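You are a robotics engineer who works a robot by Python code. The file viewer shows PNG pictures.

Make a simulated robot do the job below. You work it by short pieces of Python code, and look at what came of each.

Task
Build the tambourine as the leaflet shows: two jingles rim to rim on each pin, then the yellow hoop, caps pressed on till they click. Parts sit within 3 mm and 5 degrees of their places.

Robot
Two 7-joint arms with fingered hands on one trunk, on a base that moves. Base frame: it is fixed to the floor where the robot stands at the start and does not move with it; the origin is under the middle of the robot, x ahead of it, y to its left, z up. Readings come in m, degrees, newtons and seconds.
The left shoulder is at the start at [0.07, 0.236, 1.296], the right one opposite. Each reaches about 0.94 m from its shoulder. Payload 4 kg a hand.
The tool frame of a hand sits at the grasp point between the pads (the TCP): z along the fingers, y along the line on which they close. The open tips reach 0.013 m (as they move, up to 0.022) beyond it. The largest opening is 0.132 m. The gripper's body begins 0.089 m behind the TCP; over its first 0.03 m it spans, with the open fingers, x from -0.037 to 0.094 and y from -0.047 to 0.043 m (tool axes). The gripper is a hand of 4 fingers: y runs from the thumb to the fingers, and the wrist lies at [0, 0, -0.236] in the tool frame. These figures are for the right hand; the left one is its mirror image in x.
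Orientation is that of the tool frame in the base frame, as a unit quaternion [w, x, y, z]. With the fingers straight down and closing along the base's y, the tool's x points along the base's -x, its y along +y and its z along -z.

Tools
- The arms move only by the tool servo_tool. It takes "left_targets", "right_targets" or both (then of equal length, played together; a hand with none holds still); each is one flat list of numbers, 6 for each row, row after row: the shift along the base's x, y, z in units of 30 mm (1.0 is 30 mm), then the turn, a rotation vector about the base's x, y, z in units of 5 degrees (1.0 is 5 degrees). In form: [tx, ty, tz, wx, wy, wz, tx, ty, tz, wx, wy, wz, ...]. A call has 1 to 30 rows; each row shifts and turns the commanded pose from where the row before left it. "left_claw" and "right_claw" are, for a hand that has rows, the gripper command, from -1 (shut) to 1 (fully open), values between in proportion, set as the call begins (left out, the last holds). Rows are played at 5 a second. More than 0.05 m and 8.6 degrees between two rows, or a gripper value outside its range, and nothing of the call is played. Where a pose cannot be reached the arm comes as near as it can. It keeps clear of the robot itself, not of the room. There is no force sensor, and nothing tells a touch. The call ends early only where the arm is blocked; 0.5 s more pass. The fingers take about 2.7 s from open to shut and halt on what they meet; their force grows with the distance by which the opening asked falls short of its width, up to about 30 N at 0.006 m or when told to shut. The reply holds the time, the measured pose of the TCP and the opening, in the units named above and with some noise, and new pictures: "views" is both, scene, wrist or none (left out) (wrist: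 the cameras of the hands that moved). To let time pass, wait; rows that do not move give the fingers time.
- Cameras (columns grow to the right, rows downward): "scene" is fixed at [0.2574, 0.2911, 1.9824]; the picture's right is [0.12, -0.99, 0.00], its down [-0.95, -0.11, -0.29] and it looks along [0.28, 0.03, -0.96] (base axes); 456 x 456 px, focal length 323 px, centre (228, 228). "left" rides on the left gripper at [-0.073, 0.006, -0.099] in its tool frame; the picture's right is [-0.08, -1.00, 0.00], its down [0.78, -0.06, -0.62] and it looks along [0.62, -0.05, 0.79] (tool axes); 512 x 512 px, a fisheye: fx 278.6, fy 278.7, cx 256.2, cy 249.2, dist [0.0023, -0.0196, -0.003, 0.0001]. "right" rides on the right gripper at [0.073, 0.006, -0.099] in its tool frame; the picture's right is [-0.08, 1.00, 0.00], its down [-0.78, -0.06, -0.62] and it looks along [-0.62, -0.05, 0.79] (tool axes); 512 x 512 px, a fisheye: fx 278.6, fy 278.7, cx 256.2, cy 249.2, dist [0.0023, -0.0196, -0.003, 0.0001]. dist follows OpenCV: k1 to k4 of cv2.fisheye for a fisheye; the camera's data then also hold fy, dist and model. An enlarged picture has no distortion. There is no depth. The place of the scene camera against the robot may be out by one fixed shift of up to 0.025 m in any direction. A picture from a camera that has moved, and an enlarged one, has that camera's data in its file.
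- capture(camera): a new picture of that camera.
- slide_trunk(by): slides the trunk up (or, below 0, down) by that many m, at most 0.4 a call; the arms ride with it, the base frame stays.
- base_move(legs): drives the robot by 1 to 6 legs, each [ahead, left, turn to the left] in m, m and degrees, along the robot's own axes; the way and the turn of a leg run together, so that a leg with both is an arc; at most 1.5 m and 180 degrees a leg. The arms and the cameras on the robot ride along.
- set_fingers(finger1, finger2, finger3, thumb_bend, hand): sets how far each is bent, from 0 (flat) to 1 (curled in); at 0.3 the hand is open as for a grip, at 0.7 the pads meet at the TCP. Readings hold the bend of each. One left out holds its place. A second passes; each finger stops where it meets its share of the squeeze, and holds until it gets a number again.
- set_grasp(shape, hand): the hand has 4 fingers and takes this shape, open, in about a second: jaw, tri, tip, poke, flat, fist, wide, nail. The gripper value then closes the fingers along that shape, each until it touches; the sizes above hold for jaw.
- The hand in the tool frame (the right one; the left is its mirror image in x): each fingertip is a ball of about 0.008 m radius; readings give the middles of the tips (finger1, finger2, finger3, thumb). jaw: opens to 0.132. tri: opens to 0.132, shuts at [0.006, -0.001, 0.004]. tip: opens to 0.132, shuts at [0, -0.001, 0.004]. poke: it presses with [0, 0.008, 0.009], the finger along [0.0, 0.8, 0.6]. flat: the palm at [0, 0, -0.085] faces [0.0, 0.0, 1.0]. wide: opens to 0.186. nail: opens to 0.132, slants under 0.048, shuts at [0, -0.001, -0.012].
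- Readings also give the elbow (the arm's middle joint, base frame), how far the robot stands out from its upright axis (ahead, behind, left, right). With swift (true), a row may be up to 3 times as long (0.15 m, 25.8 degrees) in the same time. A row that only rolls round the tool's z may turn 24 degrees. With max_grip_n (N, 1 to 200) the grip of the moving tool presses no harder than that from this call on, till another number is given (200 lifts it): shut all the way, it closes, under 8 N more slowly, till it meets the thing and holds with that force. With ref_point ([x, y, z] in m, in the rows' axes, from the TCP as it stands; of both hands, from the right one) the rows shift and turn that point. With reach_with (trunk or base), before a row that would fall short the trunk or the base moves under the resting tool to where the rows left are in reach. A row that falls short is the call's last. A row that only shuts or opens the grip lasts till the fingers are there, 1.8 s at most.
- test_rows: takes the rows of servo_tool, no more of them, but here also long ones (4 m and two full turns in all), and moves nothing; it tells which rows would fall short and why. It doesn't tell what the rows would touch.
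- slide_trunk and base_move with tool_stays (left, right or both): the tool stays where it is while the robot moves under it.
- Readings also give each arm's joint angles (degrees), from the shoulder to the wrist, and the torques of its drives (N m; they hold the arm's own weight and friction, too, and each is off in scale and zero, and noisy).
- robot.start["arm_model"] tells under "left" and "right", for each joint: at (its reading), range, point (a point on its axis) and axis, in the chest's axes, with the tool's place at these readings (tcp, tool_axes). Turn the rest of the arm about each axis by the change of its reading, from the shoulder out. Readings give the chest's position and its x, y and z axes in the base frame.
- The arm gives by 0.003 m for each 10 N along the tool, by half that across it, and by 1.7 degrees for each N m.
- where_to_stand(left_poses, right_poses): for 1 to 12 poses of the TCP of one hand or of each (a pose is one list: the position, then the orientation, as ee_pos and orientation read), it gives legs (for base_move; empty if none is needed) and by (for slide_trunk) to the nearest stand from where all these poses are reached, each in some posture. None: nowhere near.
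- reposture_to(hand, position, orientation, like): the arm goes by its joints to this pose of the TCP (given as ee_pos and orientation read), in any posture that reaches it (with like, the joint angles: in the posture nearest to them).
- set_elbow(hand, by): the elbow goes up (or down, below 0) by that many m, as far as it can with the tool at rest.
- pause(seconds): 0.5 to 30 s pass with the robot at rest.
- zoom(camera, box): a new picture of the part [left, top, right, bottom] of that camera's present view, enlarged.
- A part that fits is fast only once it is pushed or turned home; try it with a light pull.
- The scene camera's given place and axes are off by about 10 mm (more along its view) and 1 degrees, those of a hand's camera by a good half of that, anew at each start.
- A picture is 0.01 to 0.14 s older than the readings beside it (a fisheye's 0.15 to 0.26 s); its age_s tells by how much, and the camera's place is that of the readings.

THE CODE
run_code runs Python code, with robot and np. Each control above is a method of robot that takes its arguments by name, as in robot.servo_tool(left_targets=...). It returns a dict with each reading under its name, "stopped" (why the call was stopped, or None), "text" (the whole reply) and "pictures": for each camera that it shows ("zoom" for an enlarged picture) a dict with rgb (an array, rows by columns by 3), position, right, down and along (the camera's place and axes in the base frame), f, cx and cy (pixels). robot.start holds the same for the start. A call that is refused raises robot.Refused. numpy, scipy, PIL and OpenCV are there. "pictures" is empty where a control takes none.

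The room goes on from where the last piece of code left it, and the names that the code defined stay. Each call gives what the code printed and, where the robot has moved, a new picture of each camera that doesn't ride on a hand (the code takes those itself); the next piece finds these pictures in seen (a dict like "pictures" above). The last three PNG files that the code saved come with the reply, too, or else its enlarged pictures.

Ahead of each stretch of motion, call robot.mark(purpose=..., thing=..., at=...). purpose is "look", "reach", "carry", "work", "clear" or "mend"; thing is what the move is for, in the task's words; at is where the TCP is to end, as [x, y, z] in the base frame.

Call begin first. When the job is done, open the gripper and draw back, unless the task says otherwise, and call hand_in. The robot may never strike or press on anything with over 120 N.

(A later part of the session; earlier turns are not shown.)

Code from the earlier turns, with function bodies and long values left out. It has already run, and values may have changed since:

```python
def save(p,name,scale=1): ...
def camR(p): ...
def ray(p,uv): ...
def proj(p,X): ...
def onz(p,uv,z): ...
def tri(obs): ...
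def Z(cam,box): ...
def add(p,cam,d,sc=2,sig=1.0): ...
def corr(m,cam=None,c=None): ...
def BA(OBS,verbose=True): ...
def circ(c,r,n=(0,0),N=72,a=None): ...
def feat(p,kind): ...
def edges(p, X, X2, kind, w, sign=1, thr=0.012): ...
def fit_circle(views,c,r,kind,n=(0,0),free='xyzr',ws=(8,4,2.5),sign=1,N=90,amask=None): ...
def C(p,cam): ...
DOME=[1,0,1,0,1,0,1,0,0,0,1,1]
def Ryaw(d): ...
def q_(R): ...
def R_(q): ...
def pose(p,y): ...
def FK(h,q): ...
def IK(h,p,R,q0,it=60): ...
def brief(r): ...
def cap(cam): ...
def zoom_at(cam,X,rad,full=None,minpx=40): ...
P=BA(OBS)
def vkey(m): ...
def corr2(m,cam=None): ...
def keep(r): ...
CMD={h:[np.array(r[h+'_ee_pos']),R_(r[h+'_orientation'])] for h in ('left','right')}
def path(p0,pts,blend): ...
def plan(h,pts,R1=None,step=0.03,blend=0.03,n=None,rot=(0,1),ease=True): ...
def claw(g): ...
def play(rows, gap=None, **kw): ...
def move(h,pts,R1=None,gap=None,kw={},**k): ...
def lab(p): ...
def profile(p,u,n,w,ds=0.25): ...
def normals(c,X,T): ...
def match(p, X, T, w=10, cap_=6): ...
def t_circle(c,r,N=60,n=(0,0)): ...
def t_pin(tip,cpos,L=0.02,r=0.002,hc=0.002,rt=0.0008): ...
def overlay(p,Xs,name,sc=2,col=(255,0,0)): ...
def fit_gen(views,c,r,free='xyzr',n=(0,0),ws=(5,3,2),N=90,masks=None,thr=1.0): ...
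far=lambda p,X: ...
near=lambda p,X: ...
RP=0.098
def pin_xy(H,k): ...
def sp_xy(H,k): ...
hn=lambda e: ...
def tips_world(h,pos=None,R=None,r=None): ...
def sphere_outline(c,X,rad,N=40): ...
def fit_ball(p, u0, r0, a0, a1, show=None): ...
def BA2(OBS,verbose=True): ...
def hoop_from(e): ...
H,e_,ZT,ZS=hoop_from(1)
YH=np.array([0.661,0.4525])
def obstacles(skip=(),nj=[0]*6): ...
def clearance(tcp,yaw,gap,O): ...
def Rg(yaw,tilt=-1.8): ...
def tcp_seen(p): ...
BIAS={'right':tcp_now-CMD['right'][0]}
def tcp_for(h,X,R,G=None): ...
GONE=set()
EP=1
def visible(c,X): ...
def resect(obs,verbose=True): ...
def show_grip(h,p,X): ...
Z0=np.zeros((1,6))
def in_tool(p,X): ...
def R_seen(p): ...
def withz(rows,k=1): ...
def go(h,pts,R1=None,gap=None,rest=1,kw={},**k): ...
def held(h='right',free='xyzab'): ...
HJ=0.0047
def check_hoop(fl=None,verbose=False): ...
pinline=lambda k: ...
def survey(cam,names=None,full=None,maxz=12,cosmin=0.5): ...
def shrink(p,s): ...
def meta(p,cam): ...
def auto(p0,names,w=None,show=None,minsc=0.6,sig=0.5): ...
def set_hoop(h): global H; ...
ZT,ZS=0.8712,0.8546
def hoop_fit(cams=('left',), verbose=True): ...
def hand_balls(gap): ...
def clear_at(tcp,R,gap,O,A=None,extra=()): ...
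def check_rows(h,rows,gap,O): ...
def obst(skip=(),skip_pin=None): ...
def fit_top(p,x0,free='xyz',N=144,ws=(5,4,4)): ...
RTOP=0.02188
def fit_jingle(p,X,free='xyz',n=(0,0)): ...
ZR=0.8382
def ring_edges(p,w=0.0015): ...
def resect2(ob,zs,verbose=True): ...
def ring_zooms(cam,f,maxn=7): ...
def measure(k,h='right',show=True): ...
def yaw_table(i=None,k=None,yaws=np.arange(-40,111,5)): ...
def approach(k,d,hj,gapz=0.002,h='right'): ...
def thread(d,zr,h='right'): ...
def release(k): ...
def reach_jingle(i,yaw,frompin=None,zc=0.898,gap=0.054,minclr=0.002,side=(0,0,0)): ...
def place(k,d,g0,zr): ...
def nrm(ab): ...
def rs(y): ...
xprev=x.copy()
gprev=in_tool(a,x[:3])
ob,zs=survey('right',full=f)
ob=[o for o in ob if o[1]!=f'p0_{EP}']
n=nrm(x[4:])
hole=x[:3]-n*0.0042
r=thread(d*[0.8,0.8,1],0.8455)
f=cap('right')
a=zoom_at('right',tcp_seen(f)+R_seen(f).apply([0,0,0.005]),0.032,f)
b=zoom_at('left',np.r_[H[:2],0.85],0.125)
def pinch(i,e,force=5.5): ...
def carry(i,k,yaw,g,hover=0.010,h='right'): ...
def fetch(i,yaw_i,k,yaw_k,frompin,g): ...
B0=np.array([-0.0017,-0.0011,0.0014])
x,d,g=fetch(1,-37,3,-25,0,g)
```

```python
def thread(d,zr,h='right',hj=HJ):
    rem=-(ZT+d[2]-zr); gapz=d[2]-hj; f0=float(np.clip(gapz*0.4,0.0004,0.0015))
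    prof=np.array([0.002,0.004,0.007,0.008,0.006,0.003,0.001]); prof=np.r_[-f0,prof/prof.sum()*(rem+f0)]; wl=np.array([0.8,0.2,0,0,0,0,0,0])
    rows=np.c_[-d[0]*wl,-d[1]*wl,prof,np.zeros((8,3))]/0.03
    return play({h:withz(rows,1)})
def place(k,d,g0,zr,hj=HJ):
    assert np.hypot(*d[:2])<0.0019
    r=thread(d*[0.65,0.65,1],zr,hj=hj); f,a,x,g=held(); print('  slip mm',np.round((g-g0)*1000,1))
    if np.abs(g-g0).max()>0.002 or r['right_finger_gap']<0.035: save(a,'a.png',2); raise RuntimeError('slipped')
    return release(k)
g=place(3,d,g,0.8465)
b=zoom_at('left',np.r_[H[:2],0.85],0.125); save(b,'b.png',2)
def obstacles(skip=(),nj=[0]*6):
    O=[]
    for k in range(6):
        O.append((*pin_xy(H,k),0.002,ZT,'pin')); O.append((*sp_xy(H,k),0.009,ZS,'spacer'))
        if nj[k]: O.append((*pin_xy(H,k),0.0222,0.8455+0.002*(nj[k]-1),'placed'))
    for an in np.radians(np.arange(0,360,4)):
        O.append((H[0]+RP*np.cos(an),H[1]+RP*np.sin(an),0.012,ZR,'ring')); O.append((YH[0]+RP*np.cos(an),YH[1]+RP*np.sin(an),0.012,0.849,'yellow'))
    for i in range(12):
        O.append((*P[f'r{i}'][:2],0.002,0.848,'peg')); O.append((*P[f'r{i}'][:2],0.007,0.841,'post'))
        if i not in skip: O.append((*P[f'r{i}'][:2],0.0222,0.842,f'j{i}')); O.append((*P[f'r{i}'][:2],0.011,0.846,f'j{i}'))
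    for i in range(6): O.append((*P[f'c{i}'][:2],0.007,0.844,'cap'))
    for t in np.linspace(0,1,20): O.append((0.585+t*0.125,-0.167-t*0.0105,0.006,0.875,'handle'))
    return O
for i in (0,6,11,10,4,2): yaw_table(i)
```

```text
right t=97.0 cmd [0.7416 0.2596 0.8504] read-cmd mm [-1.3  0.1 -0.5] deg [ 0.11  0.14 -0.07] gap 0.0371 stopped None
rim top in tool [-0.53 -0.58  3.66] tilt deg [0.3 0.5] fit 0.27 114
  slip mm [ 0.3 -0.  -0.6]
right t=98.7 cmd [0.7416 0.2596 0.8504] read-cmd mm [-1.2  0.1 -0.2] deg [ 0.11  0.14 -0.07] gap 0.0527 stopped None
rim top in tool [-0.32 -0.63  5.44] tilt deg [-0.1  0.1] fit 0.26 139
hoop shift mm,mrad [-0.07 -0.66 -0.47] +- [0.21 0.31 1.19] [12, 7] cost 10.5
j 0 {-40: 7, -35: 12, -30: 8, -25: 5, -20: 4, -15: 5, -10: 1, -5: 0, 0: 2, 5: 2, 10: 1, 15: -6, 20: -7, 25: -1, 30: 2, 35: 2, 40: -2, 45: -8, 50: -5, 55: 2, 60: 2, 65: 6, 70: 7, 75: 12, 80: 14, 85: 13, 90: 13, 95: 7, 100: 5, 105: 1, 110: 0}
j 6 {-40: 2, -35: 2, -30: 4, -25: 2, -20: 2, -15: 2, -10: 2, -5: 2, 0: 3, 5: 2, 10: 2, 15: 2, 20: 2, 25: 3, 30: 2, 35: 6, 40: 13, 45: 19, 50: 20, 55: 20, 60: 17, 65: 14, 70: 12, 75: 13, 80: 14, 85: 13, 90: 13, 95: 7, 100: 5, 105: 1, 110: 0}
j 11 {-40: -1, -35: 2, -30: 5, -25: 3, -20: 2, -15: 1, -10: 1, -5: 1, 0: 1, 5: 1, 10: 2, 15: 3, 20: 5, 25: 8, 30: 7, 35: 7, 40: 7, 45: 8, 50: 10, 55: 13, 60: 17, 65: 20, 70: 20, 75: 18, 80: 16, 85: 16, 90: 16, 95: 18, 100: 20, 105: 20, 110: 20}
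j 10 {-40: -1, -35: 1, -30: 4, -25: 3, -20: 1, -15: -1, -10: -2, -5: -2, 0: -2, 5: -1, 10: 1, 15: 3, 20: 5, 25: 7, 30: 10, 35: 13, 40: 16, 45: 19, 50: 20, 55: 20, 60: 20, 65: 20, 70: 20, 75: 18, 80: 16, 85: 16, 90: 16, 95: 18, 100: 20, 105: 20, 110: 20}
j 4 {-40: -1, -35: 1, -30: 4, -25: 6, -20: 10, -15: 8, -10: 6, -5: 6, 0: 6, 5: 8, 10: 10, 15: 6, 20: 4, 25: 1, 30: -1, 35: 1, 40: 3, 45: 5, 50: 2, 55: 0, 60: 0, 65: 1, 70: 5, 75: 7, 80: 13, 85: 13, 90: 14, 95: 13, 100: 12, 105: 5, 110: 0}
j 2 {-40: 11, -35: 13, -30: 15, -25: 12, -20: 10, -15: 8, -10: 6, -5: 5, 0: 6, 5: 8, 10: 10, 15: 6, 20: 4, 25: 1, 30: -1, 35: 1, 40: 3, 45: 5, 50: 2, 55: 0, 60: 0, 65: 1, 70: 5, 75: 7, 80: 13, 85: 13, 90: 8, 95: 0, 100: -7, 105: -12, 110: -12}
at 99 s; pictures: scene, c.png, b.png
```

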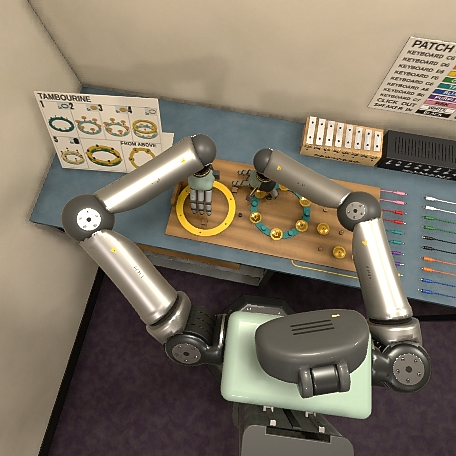

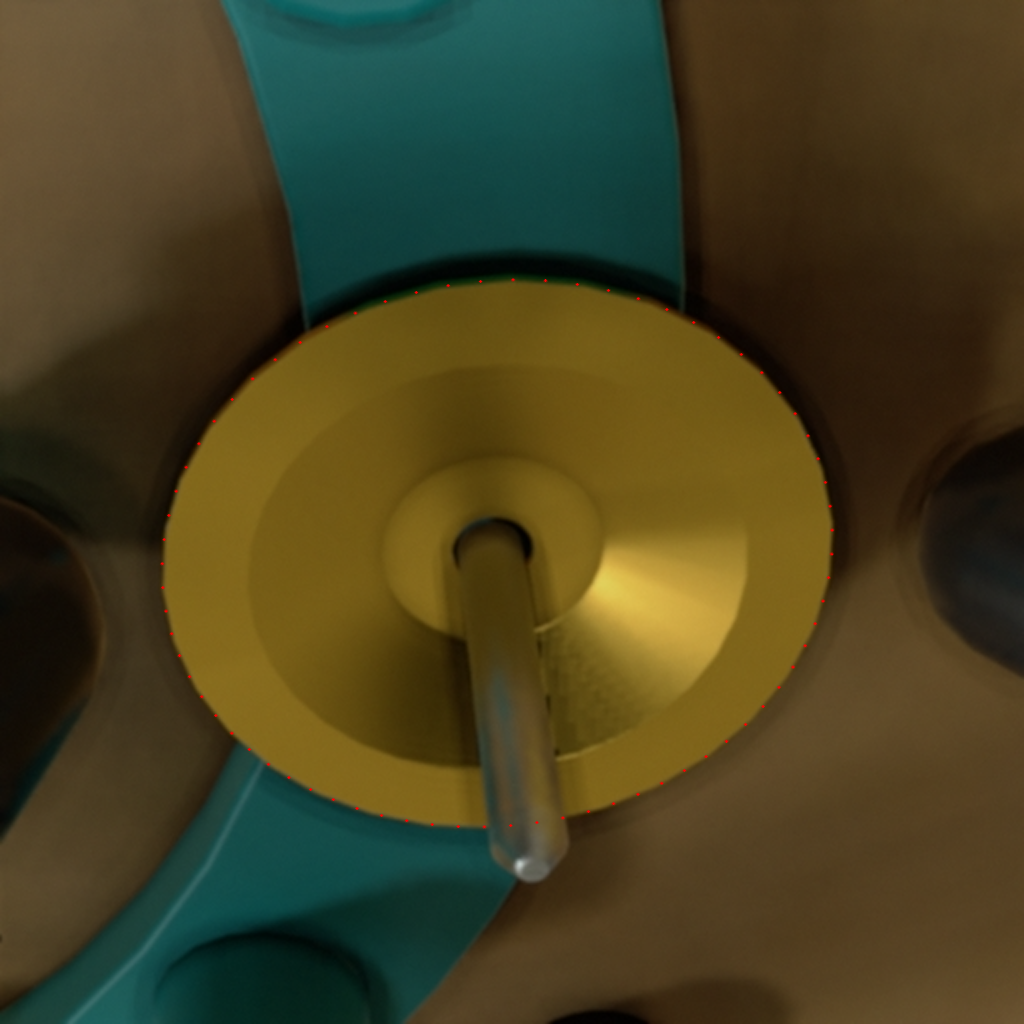

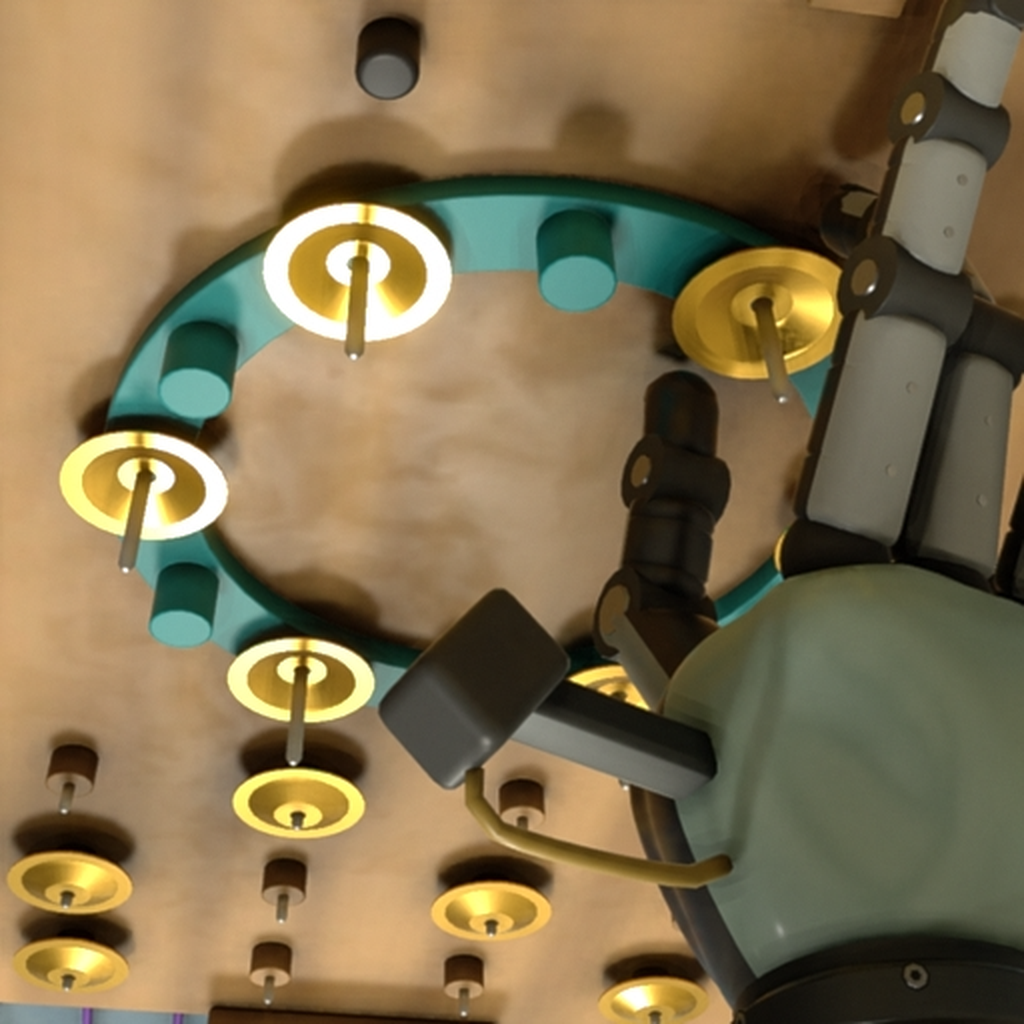

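```python
def approach(k,d,hj,gapz=0.002,h='right',gain=0.75):
    dz=-(d[2]-hj-gapz); w=np.array([0.35,0.35,0.2,0.1]); wl=np.array([0.45,0.4,0.15,0])*gain
    rows=np.c_[-d[0]*wl,-d[1]*wl,dz*w,np.zeros((4,3))]/0.03
    play({h:withz(rows,2)}); return measure(k)
x,d,g=fetch(0,-35,3,-25,3,g)
```

```text
clearance (0.0119, 'cap', 7, 12) 13 rows
right t=102.5 cmd [0.7806 0.0061 0.845 ] read-cmd mm [-3.1 -0.7 -0.7] deg [-0.26 -0.07 -0.03] gap 0.0527 stopped None
rim top in tool [-1.45  1.15  3.95] tilt deg [0. 0.] fit 0.45 144
  off mm [-1.4  1.1 -0.6] bias [-3.5 -1.2  0.8]
right t=104.0 cmd [0.7806 0.0061 0.845 ] read-cmd mm [-2.6  0.1 -0.2] deg [-0.26 -0.07 -0.03] gap 0.0377 stopped None
rim top in tool [-1.81 -0.53  4.16] tilt deg [-0.1 -1. ] fit 0.24 122
clearance (0.0121, 'cap', 7, 0) 16 rows
right t=108.6 cmd [0.7408 0.2599 0.8848] read-cmd mm [-2.   0.8 -0.2] deg [-0.05 -0.06 -0.07] gap 0.0371 stopped None
rim top in tool [-2.24 -0.57  4.17] tilt deg [0.5 0.4] fit 0.25 119
  view [ 0.6 -0.4  0.   0.1 -1.6 -0.9] {'p4_1': 7.2, 's3_1': 1.0, 's2_1': 0.8, 'p2_1': 1.1, 'p1_1': 0.8, 's0_1': 0.5, 'r4': 0.4, 'r2': 1.0} edges 138 0.5
  rim - pin tip mm [-0.01  1.05 10.07] +- [0.14 0.08 0.18] tilt [0.6 0.4] bias [-2.1  0.2  0.7]
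right t=109.9 cmd [0.7408 0.2591 0.8775] read-cmd mm [-0.  -0.8 -1. ] deg [-0.05 -0.06 -0.07] gap 0.0371 stopped None
rim top in tool [-2.24 -0.57  4.17] tilt deg [0.5 0.4] fit 0.24 120
  view [ 0.4 -0.9 -0.9 -0.7 -1.6  0.1] {'p4_1': 2.1, 's3_1': 0.5, 's2_1': 0.9, 'p2_1': 0.5, 'p1_1': 1.3, 'r2': 0.7} edges 150 0.6
  rim - pin tip mm [ 0.35 -0.64  2.65] +- [0.13 0.08 0.18] tilt [0.5 0.4] bias [-1.7 -0.7  0.5]
at 110 s; pictures: scene, a.png, b.png
```

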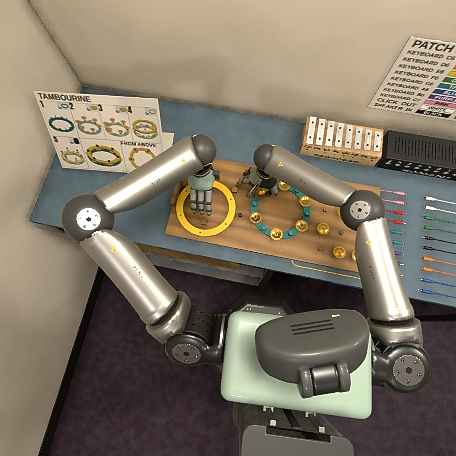

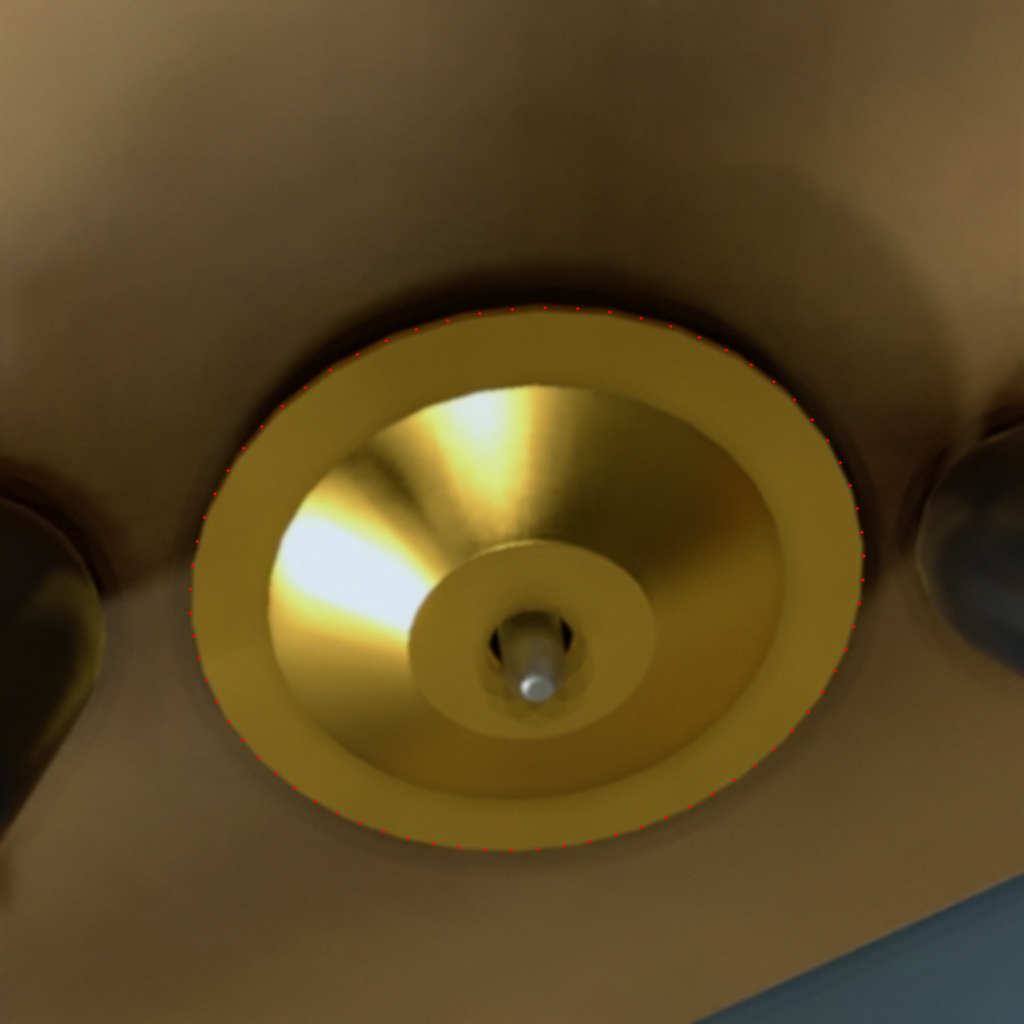

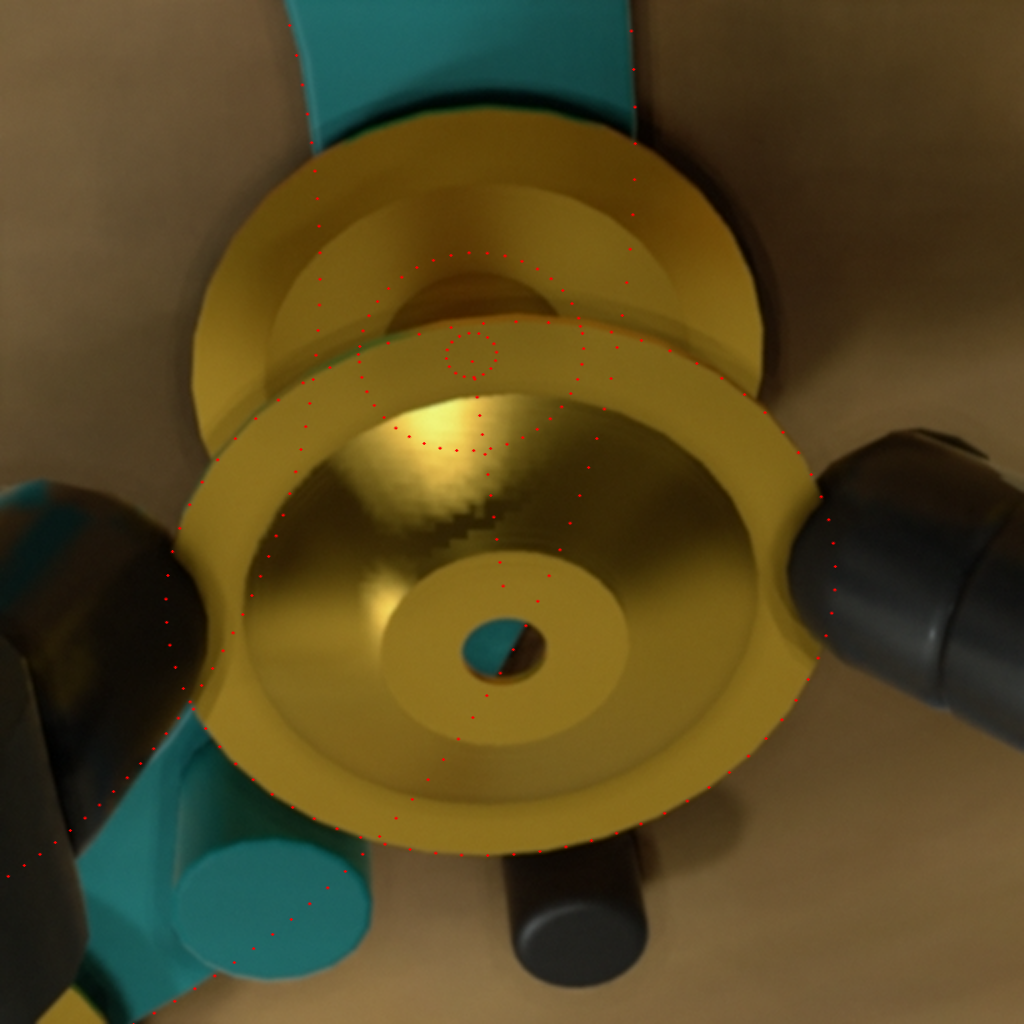

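```python
HD=0.0008; ZD=0.8497
g=place(3,d,g,ZD,HD)
b=zoom_at('left',np.r_[pin_xy(H,3),0.85],0.04); save(b,'b.png',2)
```

```text
right t=111.9 cmd [0.7406 0.2595 0.8534] read-cmd mm [-2.2 -2.5 -0.7] deg [-0.05 -0.06 -0.07] gap 0.0371 stopped None
rim top in tool [-2.01 -0.58  4.14] tilt deg [ 0.4 -0.2] fit 0.26 117
  slip mm [ 0.2 -0.  -0. ]
right t=113.6 cmd [0.7406 0.2595 0.8534] read-cmd mm [-2.2 -2.6 -0.7] deg [-0.05 -0.06 -0.07] gap 0.0529 stopped None
rim top in tool [-1.72 -0.06  8.28] tilt deg [-0.1  0.3] fit 0.24 138
hoop shift mm,mrad [ 0.24  0.06 -2.74] +- [0.23 0.35 1.26] [12, 6] cost 12.5
at 114 s; pictures: scene, c.png, b.png
```

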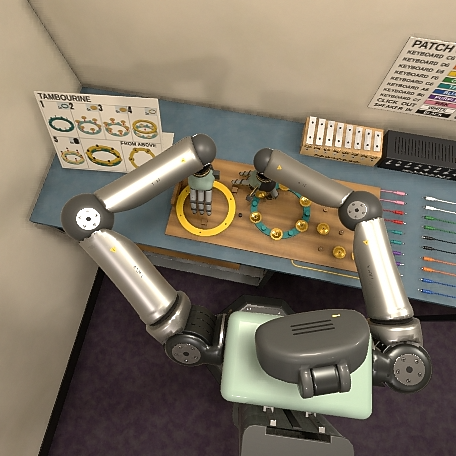

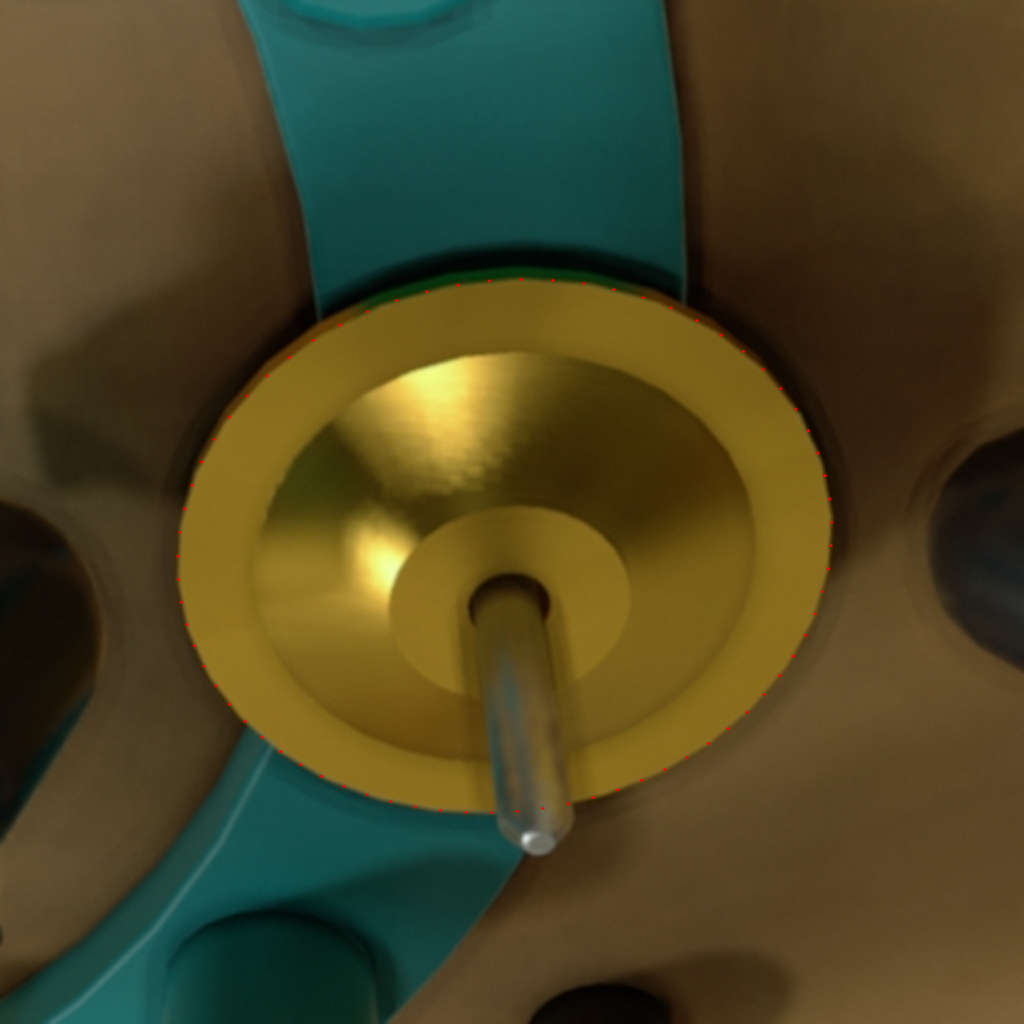

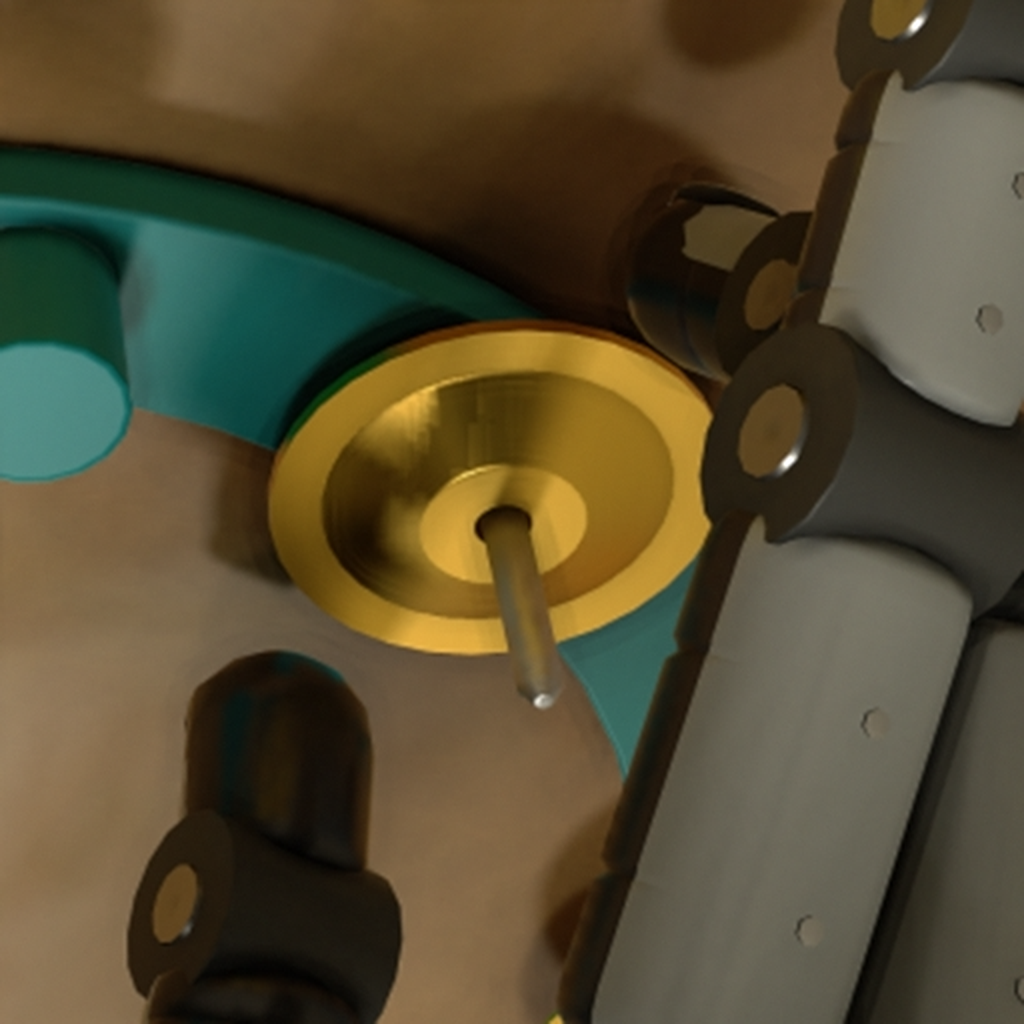

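```python
B0=np.array([-0.0020,-0.0009,0.0010])
def fetch(i,yaw_i,k,yaw_k,frompin,g):
    hj=HD if DOME[i] else HJ
    e=reach_jingle(i,yaw_i,frompin,side=(0,g[1],0)); g=pinch(i,e)
    x,d,g=carry(i,k,yaw_k,g); assert np.abs(d[:2]).max()<0.004
    return approach(k,d,hj,gain=0.6)
x,d,g=fetch(4,-20,0,-20,3,g)
g=place(0,d,g,ZD,HD)
```

```text
clearance (0.0109, 'peg', 2, 15) 16 rows
right t=118.1 cmd [ 0.6998 -0.0532  0.8455] read-cmd mm [-0.8 -1.   0.3] deg [-0.17  0.   -0.4 ] gap 0.0529 stopped None
rim top in tool [1.04 1.67 4.96] tilt deg [0. 0.] fit 0.45 144
  off mm [1.  1.7 0.5] bias [-1.6 -2.8  1.4]
right t=118.7 cmd [ 0.7002 -0.052   0.8456] read-cmd mm [-0.8 -0.4 -0.1] deg [-0.38  0.16 -0.28] gap 0.0529 stopped None
right t=120.2 cmd [ 0.7002 -0.052   0.8456] read-cmd mm [-0.5 -0.2  0.3] deg [-0.17  0.   -0.28] gap 0.0373 stopped None
rim top in tool [-0.4  -1.02  4.64] tilt deg [ 1.6 -1.4] fit 0.25 120
clearance (0.0118, 'post', 3, 0) 12 rows
right t=123.6 cmd [0.6309 0.0986 0.8857] read-cmd mm [-0.8 -0.3  0.9] deg [0.07 0.07 0.19] gap 0.037 stopped None
rim top in tool [-0.7 -0.7  4.9] tilt deg [ 1.8 -0.2] fit 0.26 118
  view [ 0.3 -1.5 -0.2 -1.7 -1.3  0. ] {'p5_1': 3.1, 's5_1': 0.7, 'r6': 1.3, 'p1_1': 1.3, 's1_1': 1.2, 'r10': 0.8} edges 107 0.6
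  rim - pin tip mm [ 0.9   0.88 11.63] +- [0.1  0.13 0.13] tilt [ 1.8 -0.3] bias [-1.5 -0.2  2.1]
right t=124.9 cmd [0.6304 0.0981 0.8768] read-cmd mm [-0.1 -1.   1.2] deg [0.07 0.07 0.19] gap 0.037 stopped None
rim top in tool [-0.79 -0.69  5.03] tilt deg [ 1.6 -0.4] fit 0.26 120
  view [ 0.8 -2.  -0.3 -0.9 -0.8 -0.1] {'p5_1': 2.8, 's0_1': 1.9, 's5_1': 0.5, 'r6': 1.9, 'p1_1': 1.6, 's1_1': 0.7, 'r10': 0.9} edges 95 0.5
  rim - pin tip mm [1.06 0.23 2.63] +- [0.1  0.11 0.12] tilt [ 1.7 -0.6] bias [-0.9 -0.3  2. ]
right t=127.0 cmd [0.6297 0.0979 0.8527] read-cmd mm [-0.3  0.7 -0.5] deg [0.07 0.07 0.19] gap 0.037 stopped None
rim top in tool [-1.11 -0.68  6.41] tilt deg [ 0.2 -4.5] fit 1.0 116
  slip mm [-0.3  0.   1.4]
right t=128.6 cmd [0.6297 0.0979 0.8527] read-cmd mm [-0.3  0.6 -0.3] deg [0.07 0.07 0.19] gap 0.0529 stopped None
rim top in tool [-0.64 -1.04  8.37] tilt deg [-0.  -0.2] fit 0.26 138
hoop shift mm,mrad [ 0.14  0.04 -2.93] +- [0.27 0.39 1.2 ] [13, 5] cost 15.4
at 129 s; pictures: scene, a.png, b.png, c.png
```

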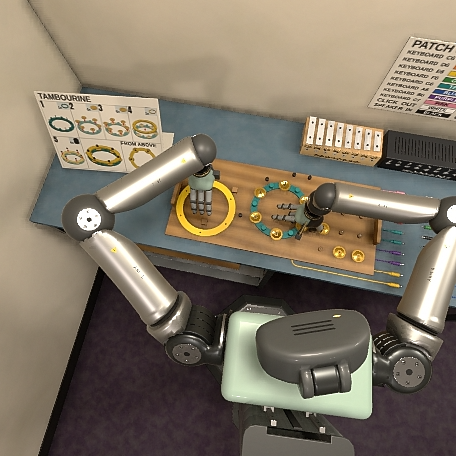

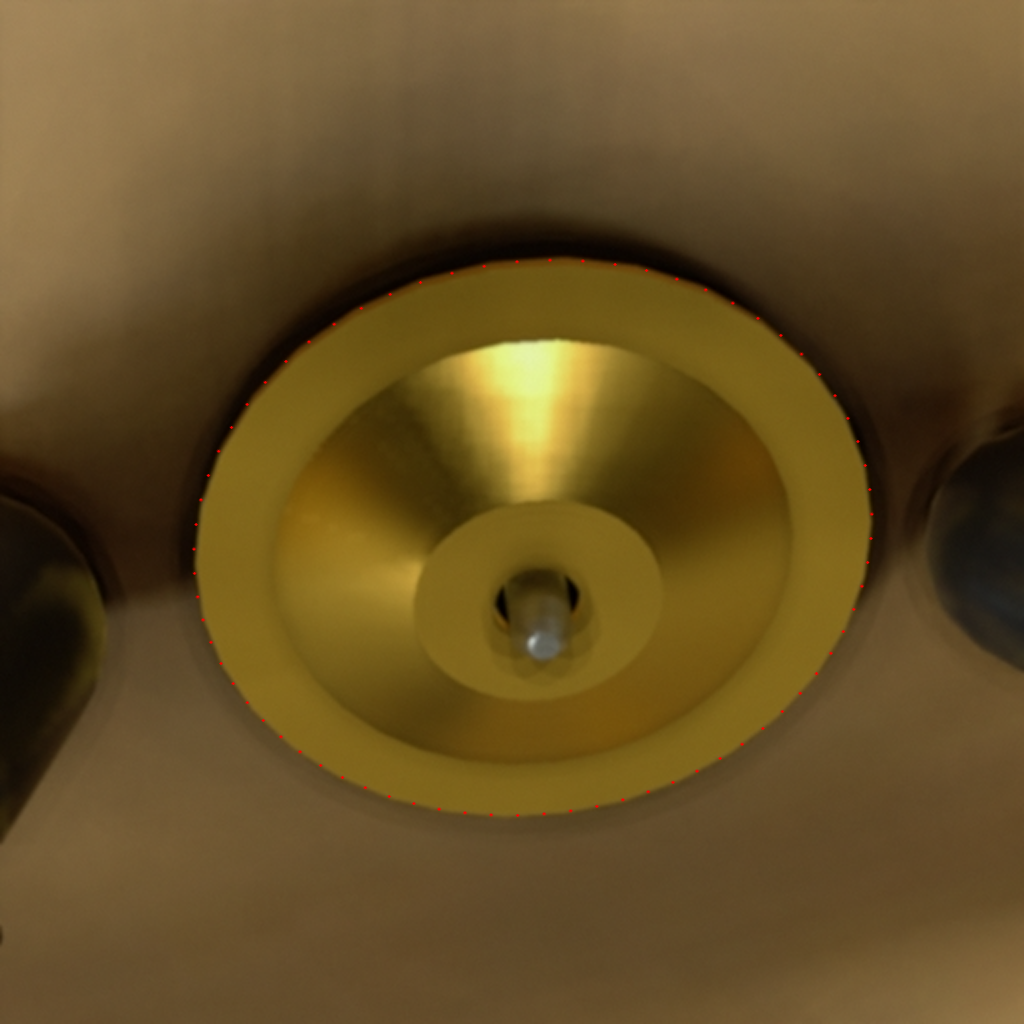

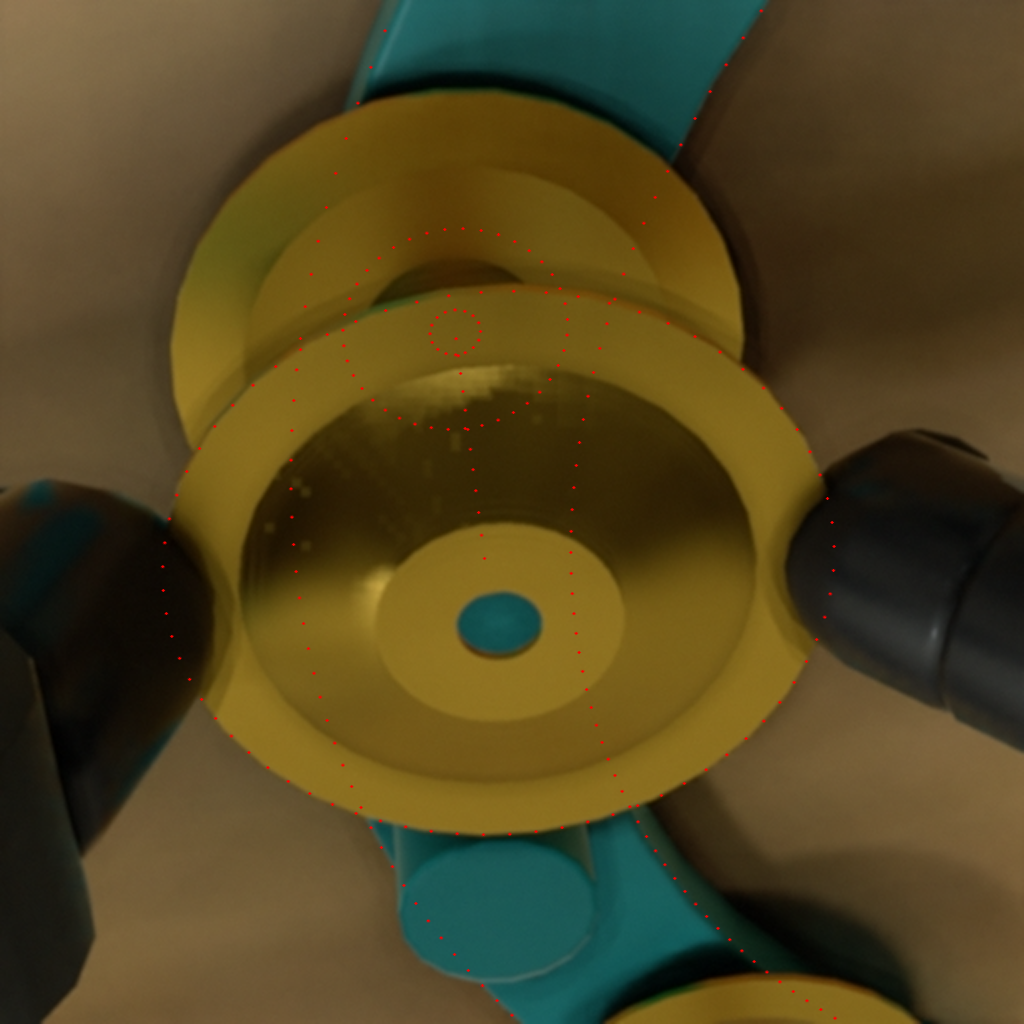

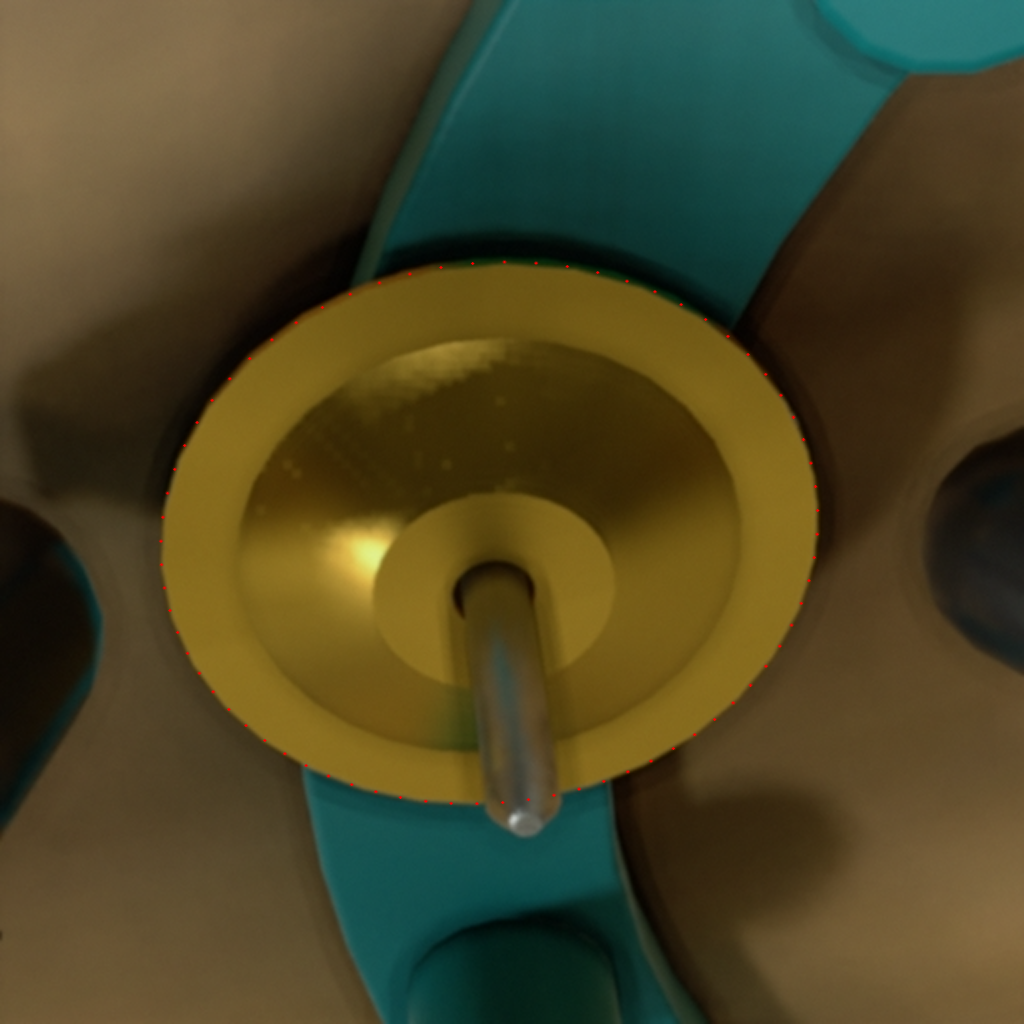

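```python
def pinch(i,e,force=5.5):
    e=np.array(e); big=np.abs(e)>[0.0024,0.0022,0.0014]
    if big.any():
        play({'right':withz(np.r_[CMD['right'][1].apply(e*big*0.6)/0.03,0,0,0][None],1)})
    r=play({'right':Z0},{'right':0.0},max_grip_n=force); GONE.add(i)
    f,a,x,g=held(); assert 0.036<r['right_finger_gap']<0.046 and np.abs(np.degrees(x[4:])).max()<6
    return g
B0=np.array([-0.0018,-0.0011,0.0011])
x,d,g=fetch(6,45,1,30,0,g)
g=place(1,d,g,ZD,HD)
```

```text
clearance (0.0154, 'ring', 0, 0) 20 rows
right t=133.3 cmd [0.6298 0.0193 0.8454] read-cmd mm [-2.2  1.2 -0.1] deg [ 0.16  0.06 -0.08] gap 0.0532 stopped None
rim top in tool [ 0.83 -1.54  4.58] tilt deg [0. 0.] fit 0.26 144
  off mm [ 0.8 -1.5  0.1] bias [-2.3  0.6  1.2]
right t=134.8 cmd [0.6298 0.0193 0.8454] read-cmd mm [-2.1  1.2 -0. ] deg [ 0.16  0.06 -0.08] gap 0.0378 stopped None
rim top in tool [ 1.02 -0.81  4.49] tilt deg [ 0.1 -1. ] fit 0.28 121
clearance (0.0131, 'post', 3, 0) 11 rows
right t=138.0 cmd [0.7289 0.0905 0.8854] read-cmd mm [-1.  -1.8  0.1] deg [-0.05  0.1   0.02] gap 0.0369 stopped None
rim top in tool [ 0.71 -0.8   5.14] tilt deg [-0.1 -0.3] fit 0.25 121
  view [-0.9  0.7  0.2 -0.2 -0.7 -0.9] {'p0_1': 2.5, 's0_1': 0.3, 'p2_1': 2.4} edges 109 0.5
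  rim - pin tip mm [ 1.12 -0.54 10.88] +- [0.15 0.13 0.2 ] tilt [-0.1 -0.3] bias [-0.9 -1.8  1.8]
right t=139.3 cmd [0.7282 0.0909 0.8773] read-cmd mm [-1.3  0.1 -1. ] deg [0.09 0.02 0.02] gap 0.0369 stopped None
rim top in tool [ 0.76 -0.8   5.09] tilt deg [-0.1 -0.3] fit 0.25 121
  view [ 1.2 -0.3 -0.2 -0.1 -0.9 -0.1] {'p0_1': 2.2, 's0_1': 0.6, 's1_1': 0.8, 'p2_1': 2.3, 's2_1': 1.1} edges 70 0.8
  rim - pin tip mm [0.47 0.85 2.43] +- [0.14 0.11 0.2 ] tilt [-0.  -0.3] bias [-0.9 -0.8  1.4]
right t=141.2 cmd [0.7279 0.0903 0.8534] read-cmd mm [-1.1  0.9 -0.1] deg [-0.05  0.1   0.02] gap 0.0365 stopped None
rim top in tool [ 1.   -1.02  4.89] tilt deg [ 0.2 -0.2] fit 0.26 117
  slip mm [ 0.2 -0.2 -0.2]
right t=142.9 cmd [0.7279 0.0903 0.8534] read-cmd mm [-1.  1. -0.] deg [0.09 0.02 0.02] gap 0.0526 stopped None
rim top in tool [ 0.76 -0.71  7.72] tilt deg [-0.4  0.2] fit 0.24 138
hoop shift mm,mrad [-0.2  -0.15  0.3 ] +- [0.28 0.41 1.27] [12, 5] cost 8.0
at 143 s; pictures: scene, a.png, b.png, c.png
```

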